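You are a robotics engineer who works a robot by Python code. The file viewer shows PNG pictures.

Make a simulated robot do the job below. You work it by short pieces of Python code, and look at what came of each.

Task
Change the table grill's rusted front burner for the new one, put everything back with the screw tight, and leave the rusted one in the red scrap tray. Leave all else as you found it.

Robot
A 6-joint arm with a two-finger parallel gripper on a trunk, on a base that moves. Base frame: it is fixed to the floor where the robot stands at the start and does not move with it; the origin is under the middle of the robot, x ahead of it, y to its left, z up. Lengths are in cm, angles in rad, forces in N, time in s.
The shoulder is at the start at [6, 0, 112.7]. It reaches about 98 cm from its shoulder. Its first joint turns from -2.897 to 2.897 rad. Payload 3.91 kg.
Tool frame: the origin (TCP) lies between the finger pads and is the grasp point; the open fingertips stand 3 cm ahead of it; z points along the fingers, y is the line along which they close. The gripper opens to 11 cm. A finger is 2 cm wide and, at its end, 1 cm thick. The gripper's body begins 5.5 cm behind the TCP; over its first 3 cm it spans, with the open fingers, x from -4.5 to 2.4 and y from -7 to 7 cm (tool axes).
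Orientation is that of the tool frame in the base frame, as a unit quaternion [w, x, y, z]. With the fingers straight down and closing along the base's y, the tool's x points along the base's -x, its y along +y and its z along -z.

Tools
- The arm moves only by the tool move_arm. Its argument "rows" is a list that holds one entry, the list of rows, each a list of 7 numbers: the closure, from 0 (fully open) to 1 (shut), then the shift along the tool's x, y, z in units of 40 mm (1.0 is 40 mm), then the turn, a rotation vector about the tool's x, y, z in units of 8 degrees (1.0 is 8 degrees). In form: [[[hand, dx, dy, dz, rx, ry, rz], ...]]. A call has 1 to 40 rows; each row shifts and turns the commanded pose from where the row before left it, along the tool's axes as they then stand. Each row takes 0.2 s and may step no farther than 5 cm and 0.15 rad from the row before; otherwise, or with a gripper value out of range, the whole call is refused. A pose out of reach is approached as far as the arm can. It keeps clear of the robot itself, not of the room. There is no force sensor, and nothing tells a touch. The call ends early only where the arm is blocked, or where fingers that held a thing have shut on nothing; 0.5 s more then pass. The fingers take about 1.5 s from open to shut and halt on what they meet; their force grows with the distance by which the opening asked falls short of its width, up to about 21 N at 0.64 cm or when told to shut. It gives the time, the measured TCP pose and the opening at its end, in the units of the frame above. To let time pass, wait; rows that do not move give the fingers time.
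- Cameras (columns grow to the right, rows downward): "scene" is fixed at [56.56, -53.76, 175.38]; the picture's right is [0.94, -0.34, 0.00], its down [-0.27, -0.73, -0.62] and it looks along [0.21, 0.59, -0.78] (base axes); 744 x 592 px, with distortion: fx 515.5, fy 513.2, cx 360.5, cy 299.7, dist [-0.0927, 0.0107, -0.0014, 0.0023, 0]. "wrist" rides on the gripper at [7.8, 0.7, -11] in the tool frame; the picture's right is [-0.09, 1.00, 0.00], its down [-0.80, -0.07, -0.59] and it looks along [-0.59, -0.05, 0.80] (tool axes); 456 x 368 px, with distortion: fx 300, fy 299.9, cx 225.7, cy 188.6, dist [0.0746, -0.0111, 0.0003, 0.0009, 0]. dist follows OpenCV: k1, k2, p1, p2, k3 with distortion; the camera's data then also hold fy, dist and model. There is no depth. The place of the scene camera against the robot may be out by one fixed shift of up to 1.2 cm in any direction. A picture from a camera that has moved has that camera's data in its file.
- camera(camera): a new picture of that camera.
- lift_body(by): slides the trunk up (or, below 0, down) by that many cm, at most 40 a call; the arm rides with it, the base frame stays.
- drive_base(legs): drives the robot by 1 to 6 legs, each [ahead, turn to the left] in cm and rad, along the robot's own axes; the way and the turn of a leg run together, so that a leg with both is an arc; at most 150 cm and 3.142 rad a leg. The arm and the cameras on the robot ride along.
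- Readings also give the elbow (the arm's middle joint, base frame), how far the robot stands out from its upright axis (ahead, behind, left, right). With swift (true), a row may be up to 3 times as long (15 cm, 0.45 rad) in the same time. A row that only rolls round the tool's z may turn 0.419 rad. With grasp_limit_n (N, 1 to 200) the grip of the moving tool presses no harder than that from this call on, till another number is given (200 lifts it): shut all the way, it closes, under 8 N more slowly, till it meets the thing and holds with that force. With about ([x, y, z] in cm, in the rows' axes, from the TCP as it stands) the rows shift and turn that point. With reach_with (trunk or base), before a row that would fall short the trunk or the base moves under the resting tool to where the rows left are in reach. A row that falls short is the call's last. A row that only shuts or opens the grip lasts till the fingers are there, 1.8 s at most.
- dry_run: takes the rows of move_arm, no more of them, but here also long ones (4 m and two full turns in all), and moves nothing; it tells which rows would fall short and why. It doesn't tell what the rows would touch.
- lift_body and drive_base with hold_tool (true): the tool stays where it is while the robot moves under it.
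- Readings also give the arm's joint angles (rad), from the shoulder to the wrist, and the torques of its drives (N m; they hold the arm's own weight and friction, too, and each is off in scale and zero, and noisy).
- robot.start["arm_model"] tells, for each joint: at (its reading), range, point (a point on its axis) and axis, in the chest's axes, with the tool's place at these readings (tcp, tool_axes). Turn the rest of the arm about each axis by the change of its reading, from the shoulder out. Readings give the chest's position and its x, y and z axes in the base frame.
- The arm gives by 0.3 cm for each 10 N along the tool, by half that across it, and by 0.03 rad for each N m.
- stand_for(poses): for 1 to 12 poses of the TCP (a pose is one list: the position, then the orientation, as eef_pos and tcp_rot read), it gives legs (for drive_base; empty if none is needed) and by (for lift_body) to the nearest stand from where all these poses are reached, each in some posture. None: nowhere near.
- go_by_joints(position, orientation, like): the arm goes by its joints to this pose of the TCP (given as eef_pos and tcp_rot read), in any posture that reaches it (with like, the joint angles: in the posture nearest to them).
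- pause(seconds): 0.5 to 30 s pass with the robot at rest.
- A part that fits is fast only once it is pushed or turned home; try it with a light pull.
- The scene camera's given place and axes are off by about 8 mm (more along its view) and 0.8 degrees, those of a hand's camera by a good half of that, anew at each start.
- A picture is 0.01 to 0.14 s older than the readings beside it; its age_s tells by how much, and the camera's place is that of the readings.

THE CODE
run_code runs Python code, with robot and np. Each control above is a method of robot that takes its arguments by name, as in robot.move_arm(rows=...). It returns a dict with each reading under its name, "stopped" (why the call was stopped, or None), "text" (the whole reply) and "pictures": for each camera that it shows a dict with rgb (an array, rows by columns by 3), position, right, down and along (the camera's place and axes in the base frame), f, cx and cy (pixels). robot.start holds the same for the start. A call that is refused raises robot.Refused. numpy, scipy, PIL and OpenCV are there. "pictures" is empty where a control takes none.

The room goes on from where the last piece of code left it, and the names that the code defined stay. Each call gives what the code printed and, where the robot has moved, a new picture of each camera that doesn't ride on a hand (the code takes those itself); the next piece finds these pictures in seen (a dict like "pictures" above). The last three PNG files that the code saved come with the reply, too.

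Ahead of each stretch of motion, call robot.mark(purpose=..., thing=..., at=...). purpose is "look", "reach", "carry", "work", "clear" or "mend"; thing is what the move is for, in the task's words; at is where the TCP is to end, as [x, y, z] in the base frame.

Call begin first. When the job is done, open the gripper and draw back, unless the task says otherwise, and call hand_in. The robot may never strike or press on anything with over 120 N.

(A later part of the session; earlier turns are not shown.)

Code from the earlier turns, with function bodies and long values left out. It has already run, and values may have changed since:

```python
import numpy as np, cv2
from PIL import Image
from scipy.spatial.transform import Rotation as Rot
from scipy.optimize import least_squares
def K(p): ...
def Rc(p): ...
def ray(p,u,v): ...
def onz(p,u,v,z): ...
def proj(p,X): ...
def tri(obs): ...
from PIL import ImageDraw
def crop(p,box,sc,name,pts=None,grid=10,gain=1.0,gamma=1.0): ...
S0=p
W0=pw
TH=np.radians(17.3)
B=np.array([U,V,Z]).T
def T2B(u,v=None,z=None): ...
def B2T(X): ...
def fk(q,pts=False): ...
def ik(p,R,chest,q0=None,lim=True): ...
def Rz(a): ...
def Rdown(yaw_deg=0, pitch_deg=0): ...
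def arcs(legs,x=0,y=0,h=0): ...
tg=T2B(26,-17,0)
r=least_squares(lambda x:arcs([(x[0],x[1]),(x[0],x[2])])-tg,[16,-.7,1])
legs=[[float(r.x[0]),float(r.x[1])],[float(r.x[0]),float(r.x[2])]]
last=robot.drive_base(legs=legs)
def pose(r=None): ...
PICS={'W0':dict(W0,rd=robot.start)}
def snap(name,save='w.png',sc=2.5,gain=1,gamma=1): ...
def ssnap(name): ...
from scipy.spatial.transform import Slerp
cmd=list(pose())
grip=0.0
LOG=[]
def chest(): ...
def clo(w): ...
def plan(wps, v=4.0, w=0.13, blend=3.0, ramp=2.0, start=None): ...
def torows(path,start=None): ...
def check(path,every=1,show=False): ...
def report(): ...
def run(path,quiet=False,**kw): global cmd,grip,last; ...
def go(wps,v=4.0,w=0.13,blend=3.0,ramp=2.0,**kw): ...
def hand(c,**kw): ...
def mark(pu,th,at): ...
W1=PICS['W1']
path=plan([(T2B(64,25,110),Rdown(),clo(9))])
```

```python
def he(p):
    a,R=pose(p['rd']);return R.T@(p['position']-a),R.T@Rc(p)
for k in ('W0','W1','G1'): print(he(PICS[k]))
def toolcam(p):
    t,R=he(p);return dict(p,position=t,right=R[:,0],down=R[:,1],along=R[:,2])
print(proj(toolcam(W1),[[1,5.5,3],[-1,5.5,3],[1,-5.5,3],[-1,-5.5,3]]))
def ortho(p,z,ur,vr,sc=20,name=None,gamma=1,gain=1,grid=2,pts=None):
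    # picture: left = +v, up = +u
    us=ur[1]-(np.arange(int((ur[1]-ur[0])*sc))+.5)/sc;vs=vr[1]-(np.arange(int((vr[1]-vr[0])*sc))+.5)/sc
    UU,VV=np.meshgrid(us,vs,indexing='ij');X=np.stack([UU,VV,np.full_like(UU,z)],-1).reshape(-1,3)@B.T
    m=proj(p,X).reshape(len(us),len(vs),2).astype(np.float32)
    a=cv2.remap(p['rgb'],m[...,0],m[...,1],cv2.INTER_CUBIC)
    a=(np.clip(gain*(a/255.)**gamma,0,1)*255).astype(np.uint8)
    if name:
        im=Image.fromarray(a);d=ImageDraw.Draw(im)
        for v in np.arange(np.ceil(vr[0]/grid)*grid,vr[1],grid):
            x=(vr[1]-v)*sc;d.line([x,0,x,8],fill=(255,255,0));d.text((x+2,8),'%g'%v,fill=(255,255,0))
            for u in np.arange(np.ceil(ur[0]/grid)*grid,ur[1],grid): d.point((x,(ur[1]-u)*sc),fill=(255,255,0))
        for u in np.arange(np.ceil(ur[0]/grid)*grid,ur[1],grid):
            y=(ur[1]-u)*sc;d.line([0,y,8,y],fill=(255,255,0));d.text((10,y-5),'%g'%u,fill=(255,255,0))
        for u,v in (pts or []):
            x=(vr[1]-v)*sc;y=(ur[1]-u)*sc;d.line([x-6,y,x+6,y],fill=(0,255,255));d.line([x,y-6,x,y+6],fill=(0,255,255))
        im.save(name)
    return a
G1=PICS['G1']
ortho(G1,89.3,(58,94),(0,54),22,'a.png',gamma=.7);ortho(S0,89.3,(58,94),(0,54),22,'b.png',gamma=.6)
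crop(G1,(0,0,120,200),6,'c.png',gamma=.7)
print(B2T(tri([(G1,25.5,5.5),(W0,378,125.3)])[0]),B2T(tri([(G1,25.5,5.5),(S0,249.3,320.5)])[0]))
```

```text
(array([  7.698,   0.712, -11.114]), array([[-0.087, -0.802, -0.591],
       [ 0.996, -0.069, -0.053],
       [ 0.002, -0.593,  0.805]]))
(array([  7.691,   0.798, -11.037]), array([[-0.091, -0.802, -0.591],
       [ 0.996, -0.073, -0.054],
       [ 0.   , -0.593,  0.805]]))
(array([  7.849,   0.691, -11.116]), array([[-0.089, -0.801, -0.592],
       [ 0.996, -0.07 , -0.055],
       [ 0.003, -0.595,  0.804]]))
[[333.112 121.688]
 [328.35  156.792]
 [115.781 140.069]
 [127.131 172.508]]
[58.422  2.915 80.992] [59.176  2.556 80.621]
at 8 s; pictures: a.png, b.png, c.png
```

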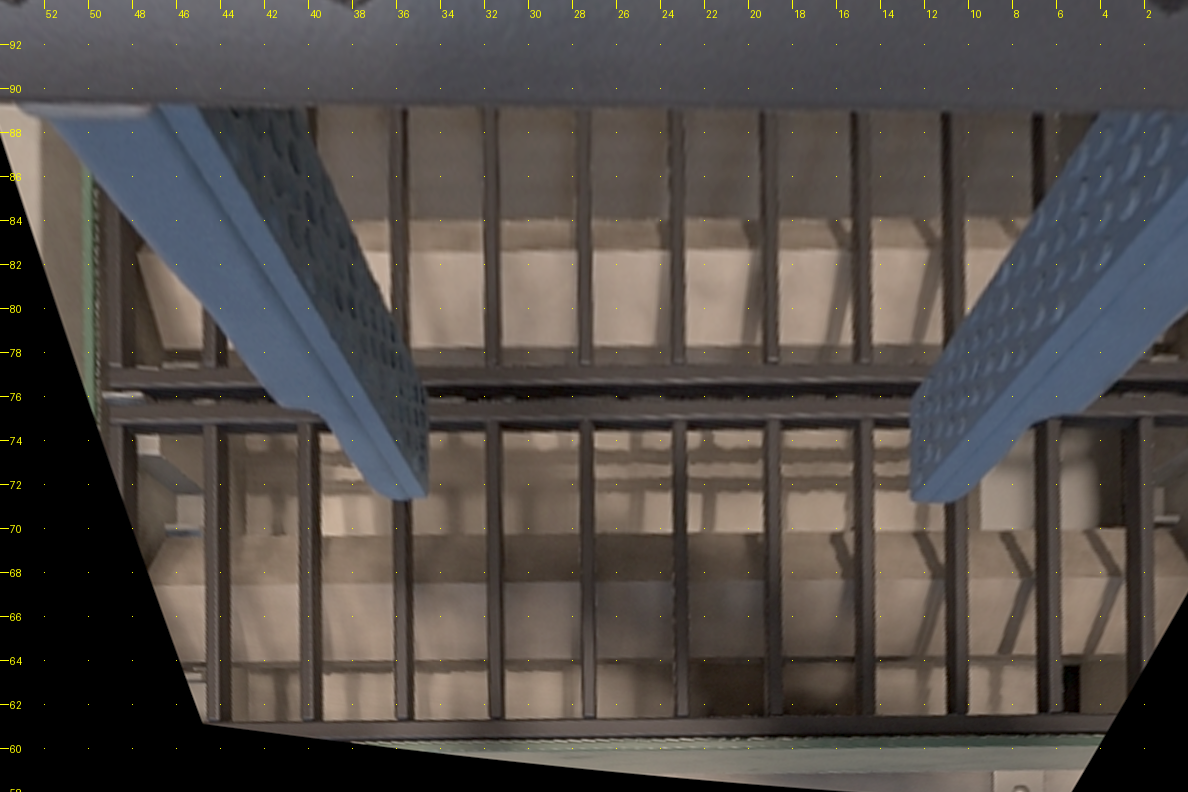

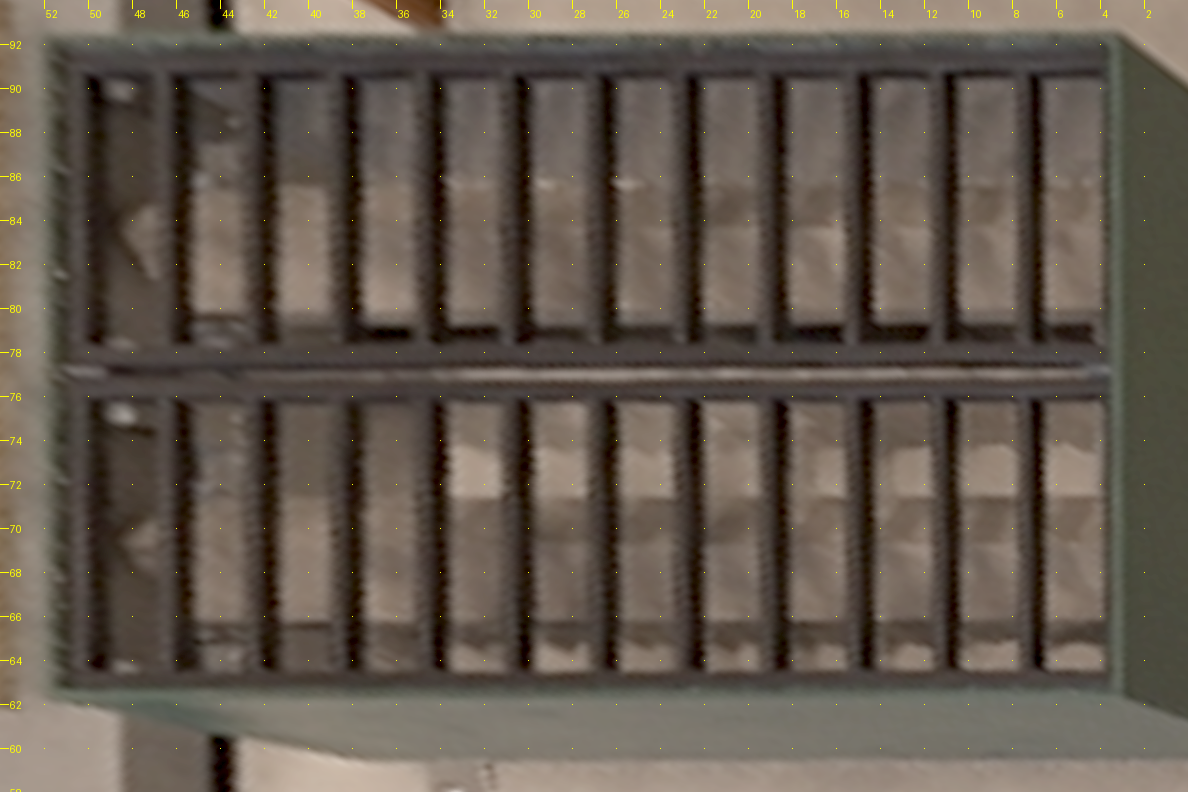

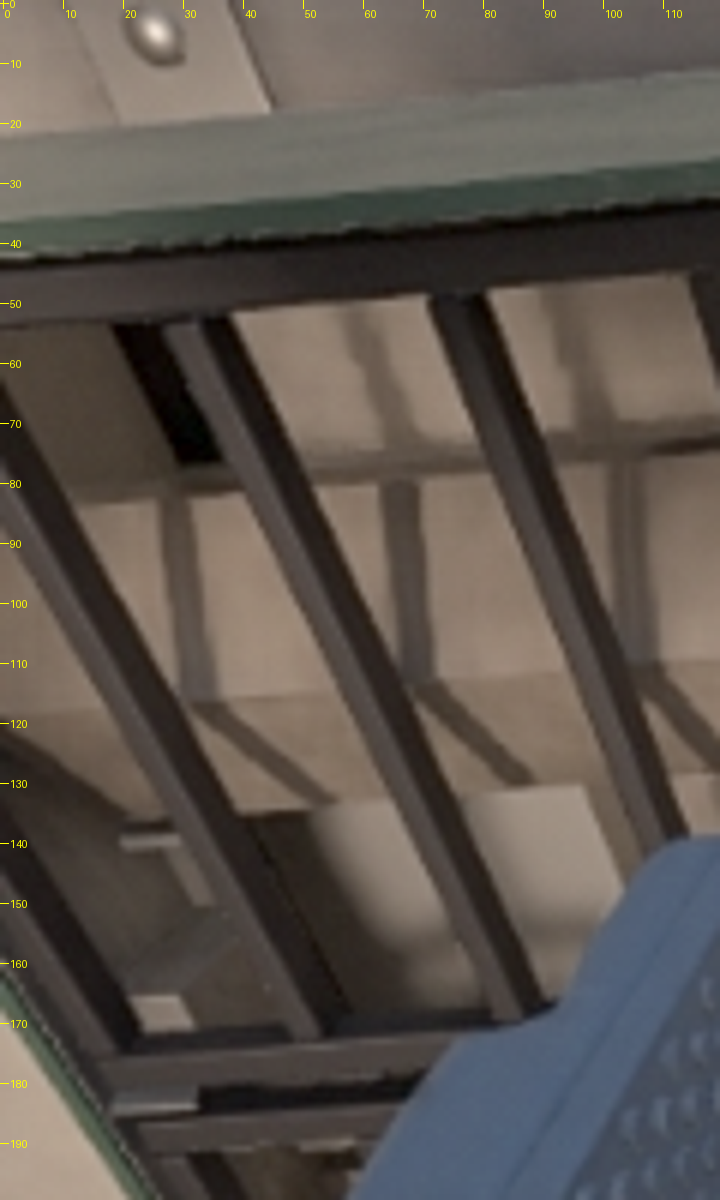

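```python
crop(W1,(270,80,456,240),6,'a.png',gamma=.8)
crop(W1,(0,90,200,260),6,'b.png',gamma=.8)
crop(W0,(60,150,300,260),5,'c.png',gamma=.8)
```

```text
at 8 s; pictures: a.png, b.png, c.png
```

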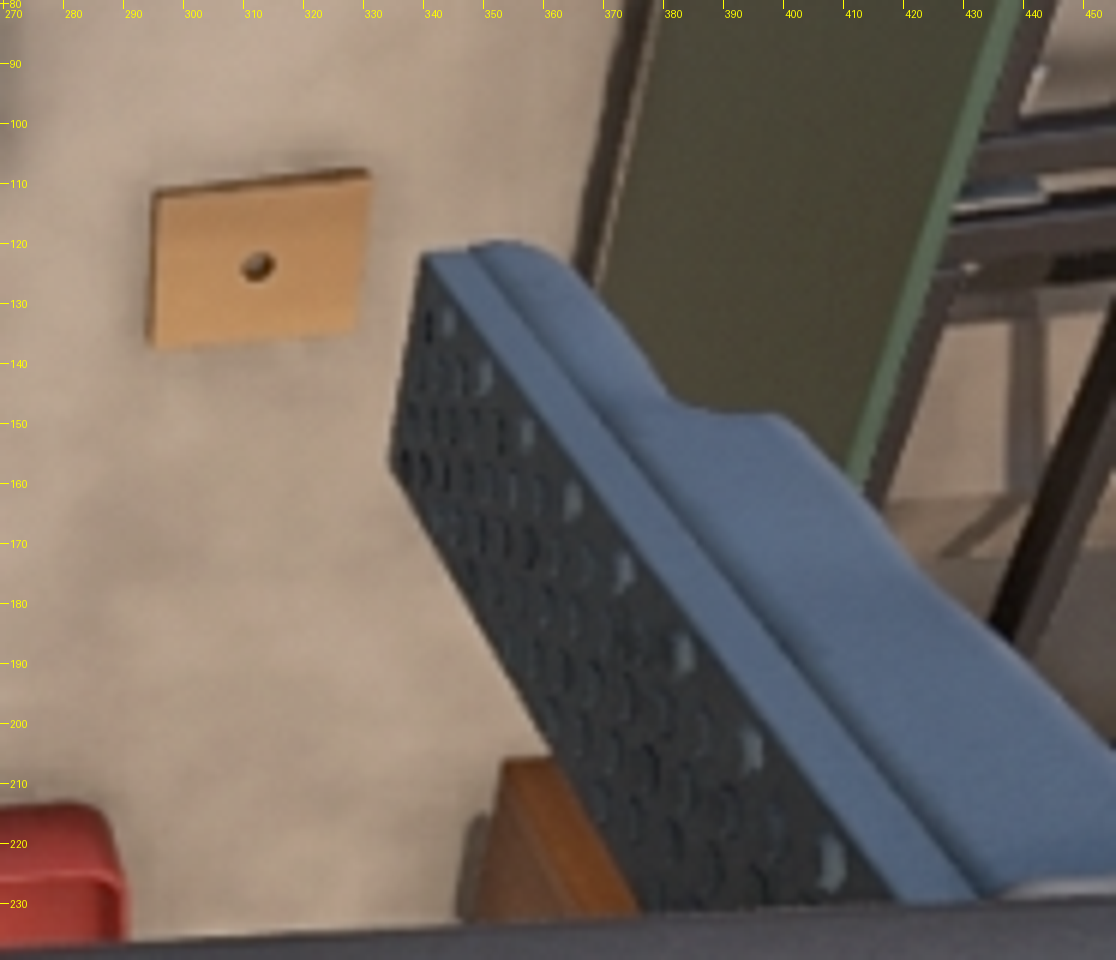

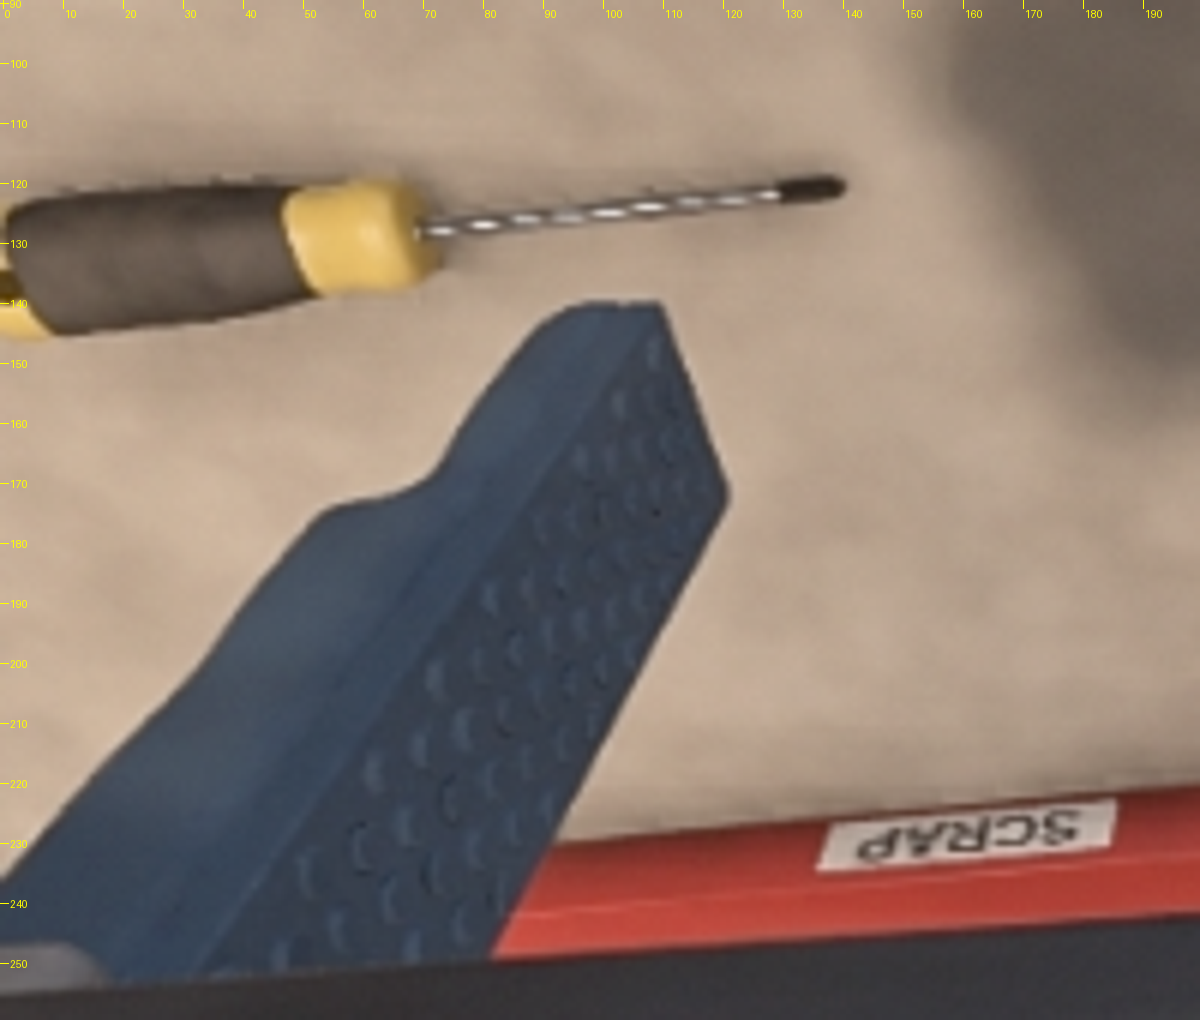

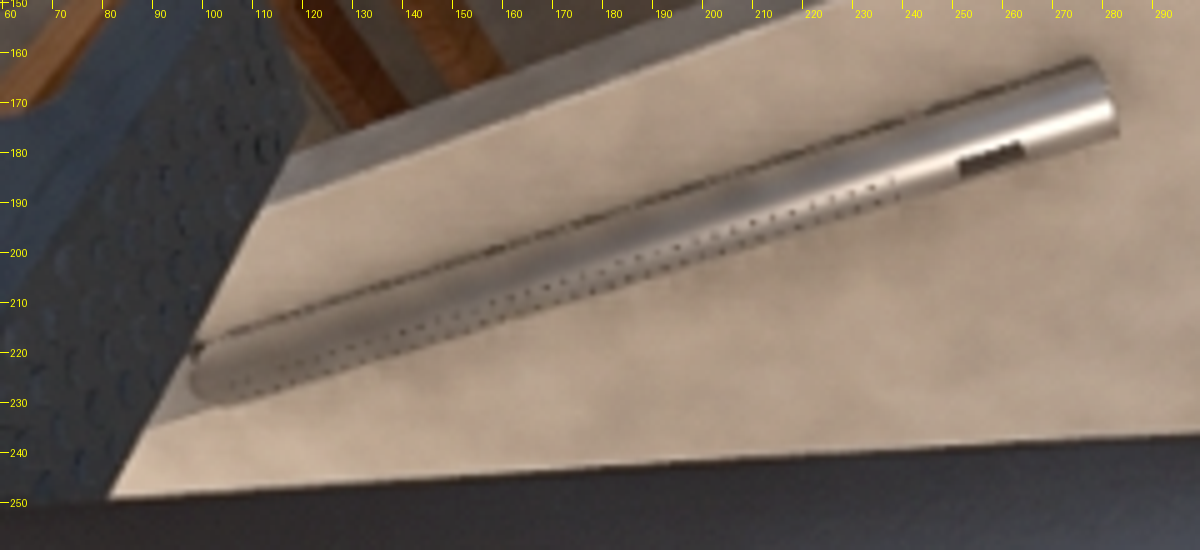

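```python
crop(S0,(370,210,520,370),7,'a.png',gamma=.8)
crop(S0,(150,130,370,330),6,'b.png',gamma=.6)
crop(G1,(340,0,456,200),6,'c.png',gamma=.7)
```

```text
at 8 s; pictures: a.png, b.png, c.png
```

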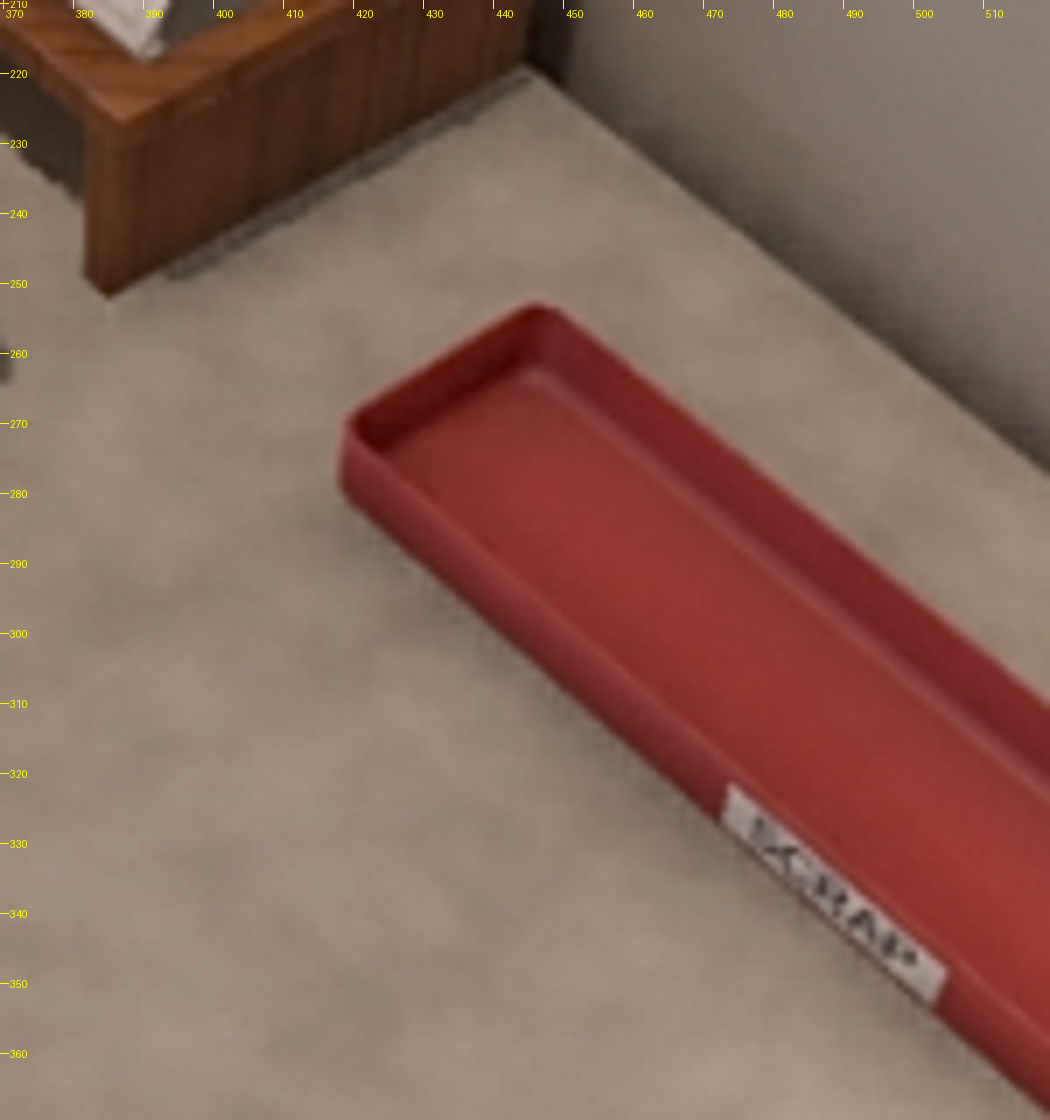

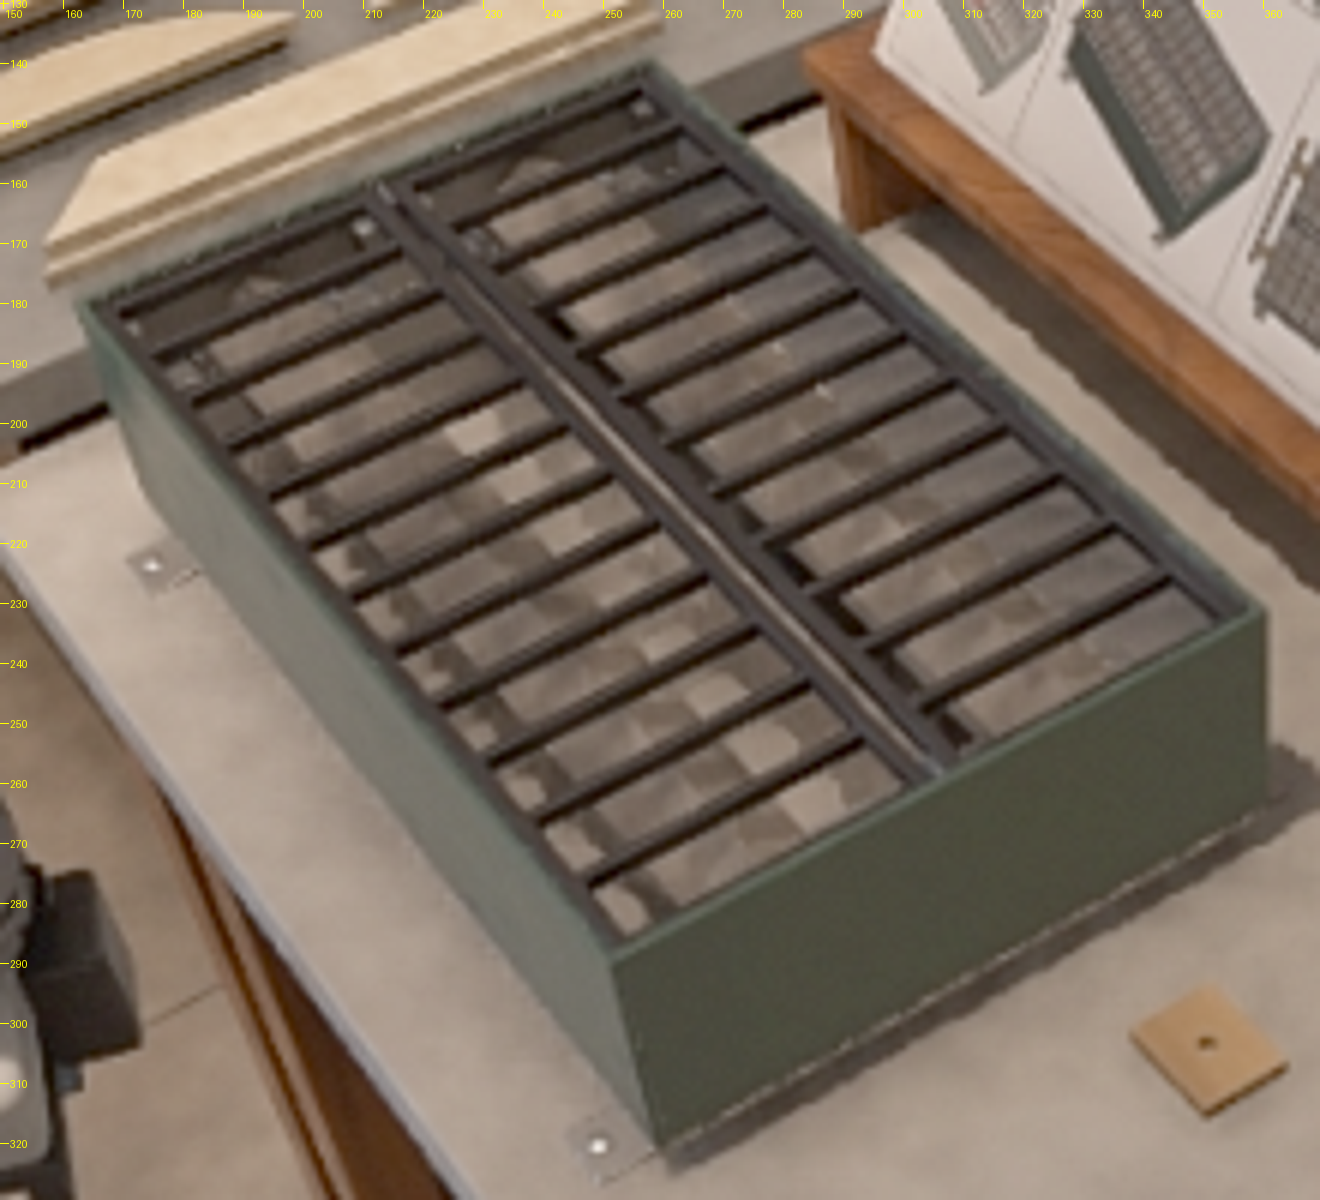

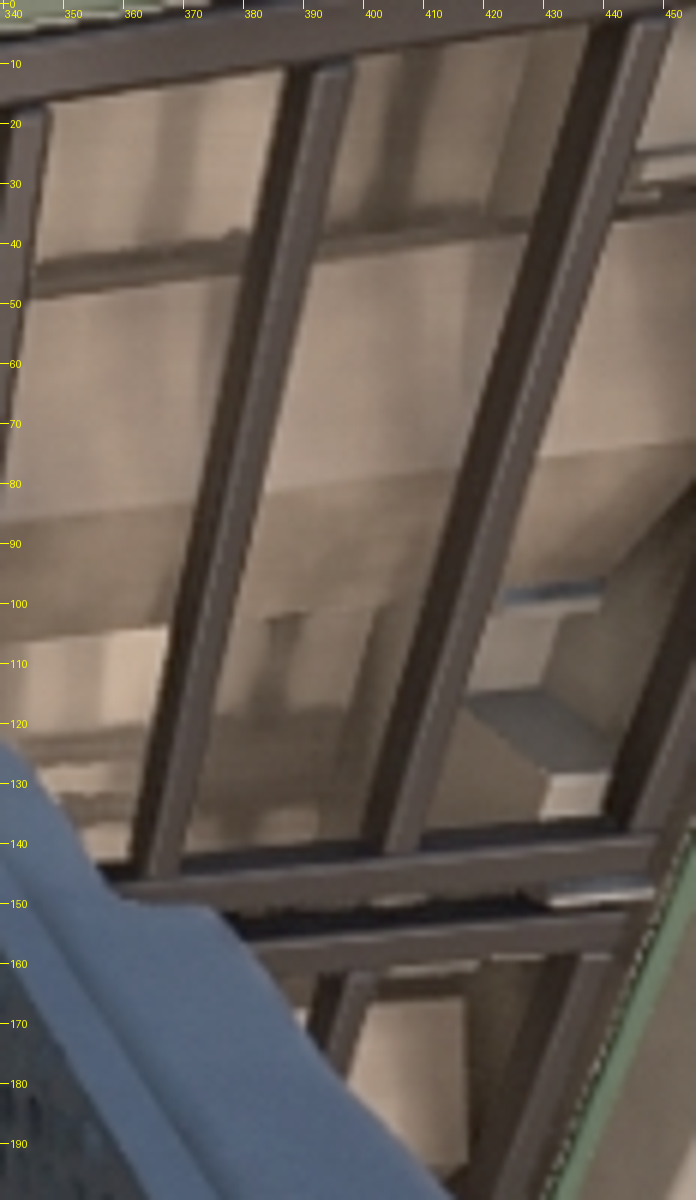

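```python
PICS['S']=dict(S0,rd=robot.start)
OBS={
'rivet':{'S':(249.3,320.5),'W0':(378.2,125.4),'G1':(25.4,5.8)},
'slot':{'S':(298.8,370.3),'W0':(257.8,181.3)},
'blkFL':{'S':(337.6,301.3),'W0':(344.7,229.3),'W1':(331.3,109.0)},
'blkFR':{'S':(350.6,314.6),'W1':(296.0,112.2)},
'blkBR':{'S':(364.2,306.3),'W1':(295.2,137.8)},
'blkBL':{'S':(351,293.3),'W1':(328.6,134.4)},
'blkH':{'S':(350.7,303.4),'W1':(312.5,123.8)},
'sdtip':{'S':(411.9,386.5),'W1':(140.5,120.4)},
'sdblk':{'S':(416.2,390.8),'W1':(129.3,121.6)},
'lab1':{'S':(473.7,321.3),'W1':(184.6,230.4)},
'lab2':{'S':(472.5,327),'W1':(185.6,222.3)},
'lab3':{'S':(504.9,347.8),'W1':(135.3,234.8)},
'lab4':{'S':(503,353.3),'W1':(138.2,226.6)},
'shelf':{'S':(385,252.2),'W1':(353.2,206.2)},
'divR':{'S':(303.3,255.7),'W1':(443.5,112.3),'G1':(32.3,183.6)},
'divL':{'S':(215,163),'G1':(431.5,149.6)},
'pegL':{'S':(210.2,167.3),'G1':(436,132.5)},
'j11':{'S':(212.7,170.6),'G1':(406.2,141.5)},
'j1':{'S':(291.3,251.5),'G1':(50.3,172.3)},
'f1':{'S':(246.3,275.5),'G1':(29,53)},
'f11':{'S':(174.3,188.3),'G1':(448.3,2.5)},
}
SIG={'divR':1.5,'divL':1.5,'pegL':2,'j11':1.5,'j1':1.5,'f1':1.5,'f11':1.5}
TOOLPTS=[([1,1,3],(339.8,121.8)),([-1,1,3],(334.2,157)),([1,-1,3],(109.6,140.3)),([-1,-1,3],(121.2,172))]
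def nominal():
    ks=[k for k in PICS if PICS[k]['rgb'].shape[1]==456]
    return np.mean([he(PICS[k])[0] for k in ks],0),Rot.from_matrix([he(PICS[k])[1] for k in ks]).mean().as_matrix()
def shiftcam(p,d):
    R=Rc(p);R2=R@Rot.from_rotvec(d[3:]).as_matrix()
    return dict(p,position=np.array(p['position'])+R@d[:3],right=R2[:,0],down=R2[:,1],along=R2[:,2])
def withpose(p,t,R): return dict(p,position=t,right=R[:,0],down=R[:,1],along=R[:,2])
EXTRA=lambda X:[]
def BA(verbose=True):
    global DW,DS,DI,XP,HT,HR
    HT,HR=nominal();names=list(OBS);ims=sorted({k for o in OBS.values() for k in o if k!='S'})
    X0=[tri([(PICS[k],*uv) for k,uv in OBS[n].items()])[0] for n in names]
    def unpack(x): return x[:6],x[6:12],x[12],dict(zip(ims,x[13:13+6*len(ims)].reshape(-1,6))),dict(zip(names,x[13+6*len(ims):].reshape(-1,3)))
    def f(x,rep=False):
        dw,ds,gap,di,X=unpack(x);r=[dw/[.3,.3,.4,.006,.006,.006],ds/[.9,.9,1.2,.01,.01,.01]]
        for k in ims+['S']:
            c=shiftcam(PICS[k],ds) if k=='S' else shiftcam(shiftcam(PICS[k],di[k]),dw)
            if k!='S': r.append(di[k]/np.array([.06,.06,.06,.002,.002,.002])/(2 if k=='W0' else 1))
            ns=[n for n in names if k in OBS[n]]
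            e=proj(c,[X[n] for n in ns])-np.array([OBS[n][k] for n in ns])
            if rep: print(k,{n:np.round(a,1).tolist() for n,a in zip(ns,e) if np.abs(a).max()>.6},di.get(k))
            r.append((e/np.array([SIG.get(n,1)*.45 for n in ns])[:,None]).ravel())
        c=shiftcam(withpose(W1,HT,HR),dw)
        e=proj(c,[[a[0],a[1]*(5.5+gap),a[2]] for a,_ in TOOLPTS])-np.array([b for _,b in TOOLPTS])
        if rep: print('fingers',e.ravel(),gap)
        r.append((e/[1,2.5]).ravel());r.append(np.array(EXTRA({n:B2T(X[n]) for n in X}),float))
        return np.concatenate(r)
    x0=np.r_[np.zeros(13+6*len(ims)),np.ravel(X0)]
    r=least_squares(f,x0,loss='soft_l1',f_scale=2,x_scale='jac');DW,DS,gap,DI,XP=unpack(r.x)
    if verbose:
        f(r.x,True);sd=unpack(np.sqrt(np.diag(np.linalg.pinv(r.jac.T@r.jac))))
        print('DW',DW,sd[0],'\nDS',DS,sd[1],'cost',r.cost)
        for n in names: print(n,B2T(XP[n]).round(2),sd[4][n].round(2))
def C(k):
    p=PICS[k]
    if p['rgb'].shape[1]!=456: return shiftcam(p,DS)
    return shiftcam(shiftcam(p,DI[k]) if k in DI else p,DW)
BA()
```

```text
G1 {} [ 0.003  0.01   0.005 -0.    -0.     0.   ]
W0 {} [-0.021  0.014  0.007 -0.001 -0.001  0.001]
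W1 {} [ 0.004 -0.011 -0.006  0.     0.    -0.001]
S {'divL': [-0.3, 0.6], 'j11': [0.6, -1.2], 'f1': [-1.4, 0.7]} None
fingers [-0.068 -0.047  0.089 -0.158 -0.015 -0.363  0.035  0.288] 0.32975473589695653
DW [ 0.098 -0.014  0.029 -0.001 -0.001 -0.003] [0.089 0.11  0.35  0.005 0.005 0.003] 
DS [-0.161  0.324 -0.169  0.001 -0.011 -0.001] [0.601 0.578 0.616 0.005 0.005 0.004] cost 8.497618886299442
rivet [58.53  2.88 80.94] [0.24 0.18 0.37]
slot [ 59.89 -16.26  83.06] [0.26 0.17 0.41]
blkFL [77.66 -5.04 81.37] [0.27 0.19 0.46]
blkFR [77.77 -9.88 81.12] [0.31 0.24 0.59]
blkBR [81.83 -9.78 81.08] [0.33 0.25 0.59]
blkBL [81.62 -4.93 81.33] [0.33 0.32 0.65]
blkH [79.61 -7.49 81.49] [0.32 0.27 0.61]
sdtip [ 76.97 -32.53  80.99] [0.32 0.2  0.48]
sdblk [ 76.81 -34.01  81.48] [0.32 0.21 0.48]
lab1 [ 97.37 -29.3   83.5 ] [0.43 0.23 0.52]
lab2 [ 97.43 -29.36  81.32] [0.44 0.23 0.54]
lab3 [ 97.7  -38.4   83.43] [0.45 0.25 0.51]
lab4 [ 97.77 -38.42  81.22] [0.45 0.25 0.53]
shelf [96.73  1.16 80.74] [0.45 0.48 0.71]
divR [74.11  2.11 93.11] [0.22 0.17 0.34]
divL [73.61 44.91 93.15] [0.31 0.49 0.64]
pegL [72.2  45.36 92.22] [0.32 0.58 0.75]
j11 [71.83 41.66 94.03] [0.3  0.42 0.63]
j1 [72.7   4.79 93.2 ] [0.24 0.17 0.36]
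f1 [61.5   6.83 90.66] [0.22 0.18 0.39]
f11 [60.62 41.94 93.27] [0.22 0.38 0.66]
at 8 s; pictures: none, as the robot has not moved
```

```python
del OBS['f1'];OBS['f2']={'S':(238.3,265.2),'G1':(29,53)};SIG['f2']=1.5
BA(False);print({n:B2T(XP[n]).round(2) for n in ('rivet','divR','divL','j1','j11','f2','f11')})
mark('reach','front grate',T2B(66.9,23.3,95))
go([(T2B(66.6,23.3,100),Rdown(),clo(9.4))],v=3)
snap('G2',gamma=.7)
ortho(C('G1'),93,(58,78),(8,40),36,'a.png',gamma=.7,grid=1);ortho(C('G2'),93,(58,78),(8,40),36,'b.png',gamma=.7,grid=1)
```

```text
{'rivet': array([58.52,  2.87, 80.95]), 'divR': array([74.11,  2.1 , 93.12]), 'divL': array([73.63, 44.92, 93.12]), 'j1': array([72.7 ,  4.78, 93.2 ]), 'j11': array([71.85, 41.67, 94.  ]), 'f2': array([61.04,  8.35, 93.11]), 'f11': array([60.63, 41.95, 93.24])}
t 9.8 stopped None tcp(T) [66.769 23.299 99.76 ] err [ 0.169 -0.001 -0.24 ] rot err [-0.002  0.     0.001] open 9.46 
  q [-0.874, 0.586, 0.0, 1.773, -0.002, 0.784, 0.869] tq [-0.07, -22.19, 0.66, -5.65, -0.14, 0.08, 0.03] chest z 112.64
at 10 s; pictures: scene, w.png, a.png, b.png
```

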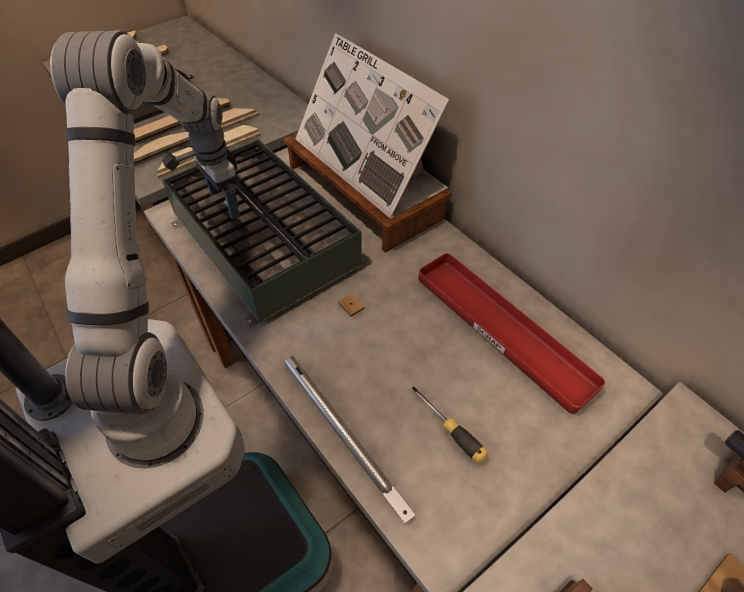

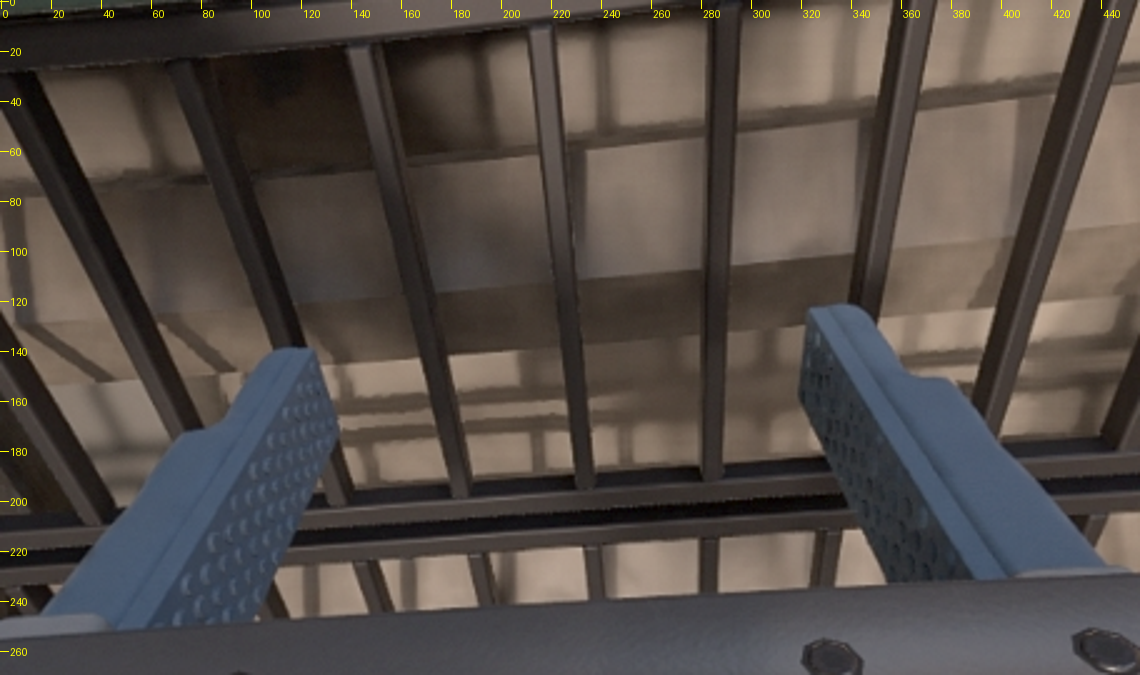

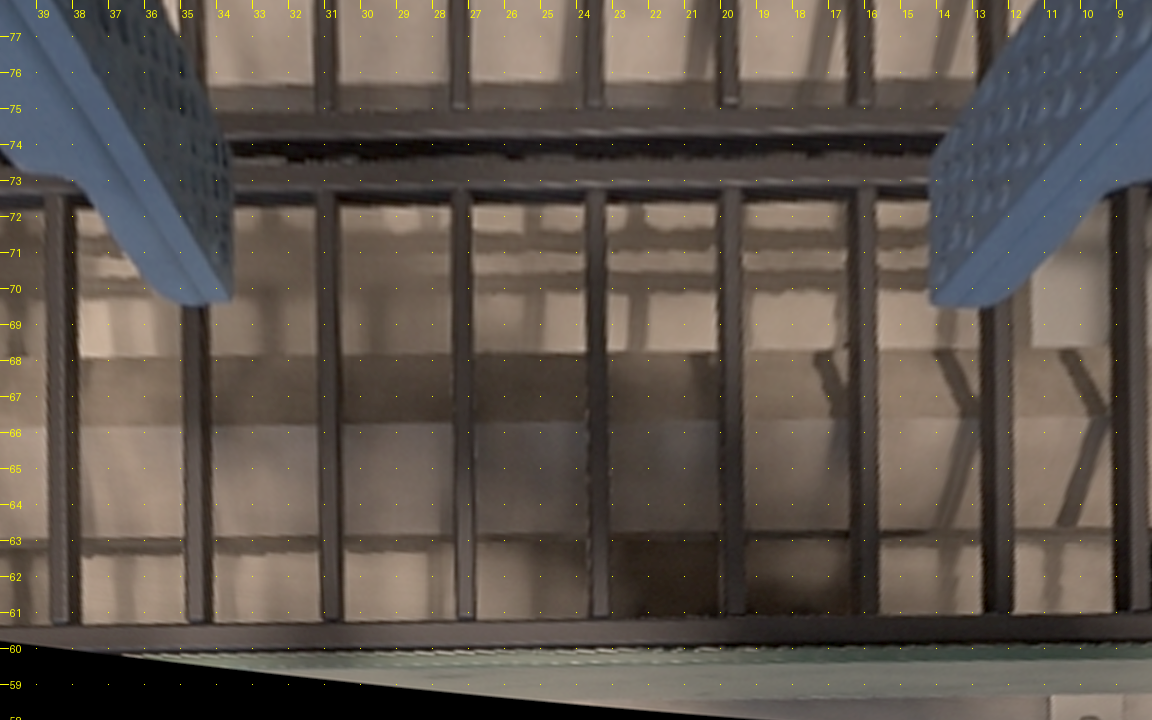

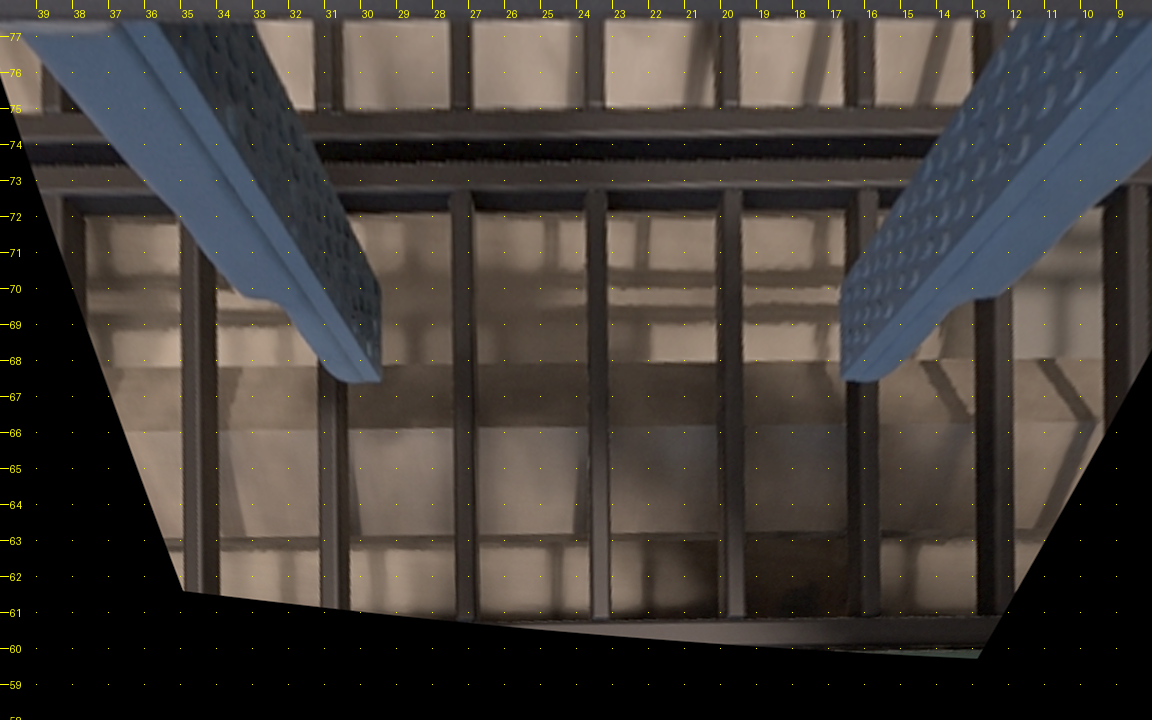

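```python
YAW=0.6
GR=np.array([66.75,23.45,95.15])
mark('reach','front grate',T2B(GR))
go([(T2B(GR),Rdown(YAW),clo(9.2))],v=1.6)
snap('G3',save='a.png',gamma=.7)
hand(1.0)
snap('G4',gamma=.7)
```

```text
t 11.3 stopped None tcp(T) [66.589 23.459 95.11 ] err [-0.161  0.009 -0.04 ] rot err [-0.002 -0.002 -0.001] open 9.13 
  q [-0.88, 0.667, 0.0, 1.787, -0.002, 0.689, 0.866] tq [0.56, -22.62, 0.31, -5.82, -0.06, 0.08, -0.03] chest z 112.64
t 13.1 stopped None tcp(T) [66.608 23.422 95.08 ] err [-0.142 -0.028 -0.07 ] rot err [-0.004  0.001 -0.001] open 8.1 
  q [-0.878, 0.667, 0.0, 1.787, -0.002, 0.689, 0.866] tq [0.54, -25.83, 0.3, -6.94, -0.28, -0.02, 0.14] chest z 112.64
at 13 s; pictures: scene, a.png, w.png
```

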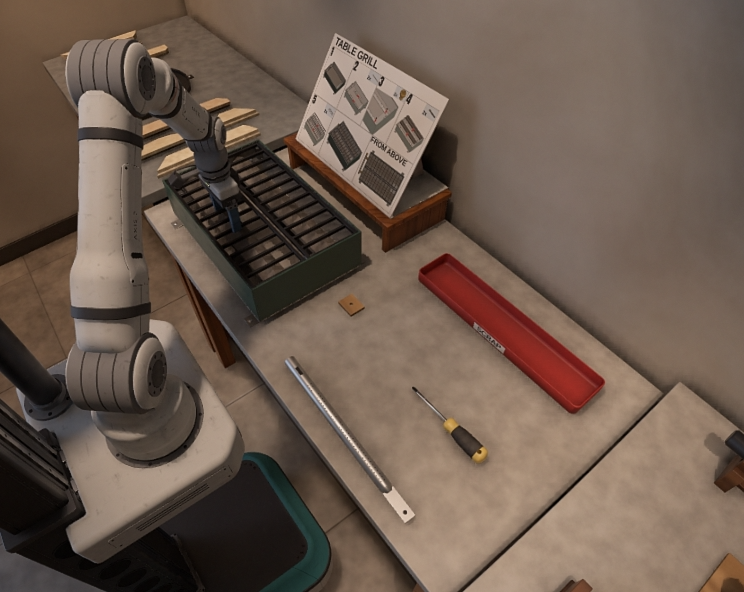

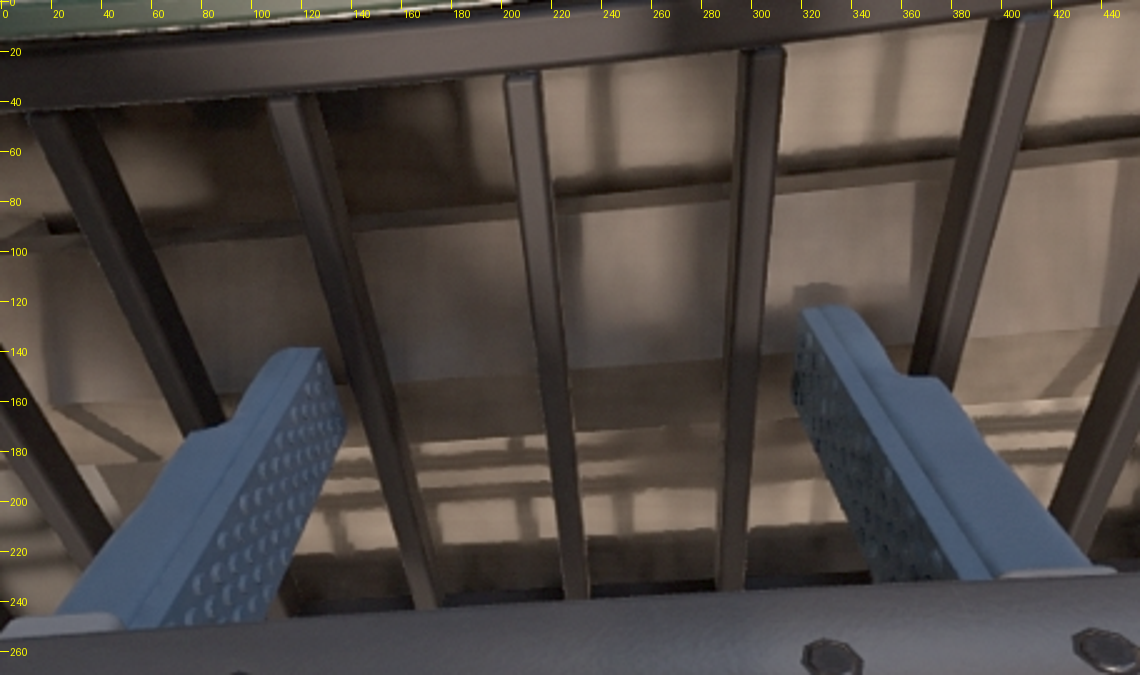

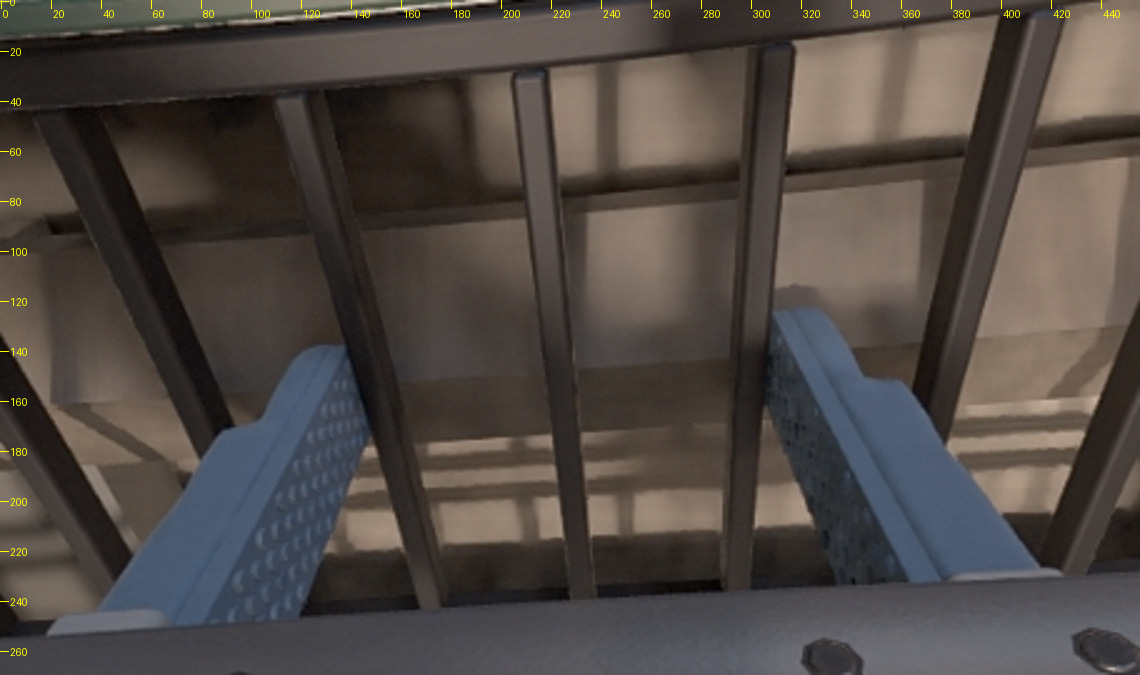

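```python
GP=np.array([81.6,23.6,96.1])
mark('carry','front grate',T2B(GP))
go([(T2B(GR+[0,0,3.5]),)],v=1.3)
snap('G5',gamma=.7);crop(ssnap('s5'),(140,100,380,330),5,'a.png',gamma=.7)
```

```text
t 15.2 stopped None tcp(T) [66.583 23.44  98.68 ] err [-0.167 -0.01   0.03 ] rot err [-0.003  0.005  0.001] open 8.1 
  q [-0.878, 0.606, 0.0, 1.775, 0.0, 0.766, 0.864] tq [0.5, -28.61, 0.48, -9.52, -0.16, 0.15, 0.05] chest z 112.64
at 15 s; pictures: scene, w.png, a.png
```

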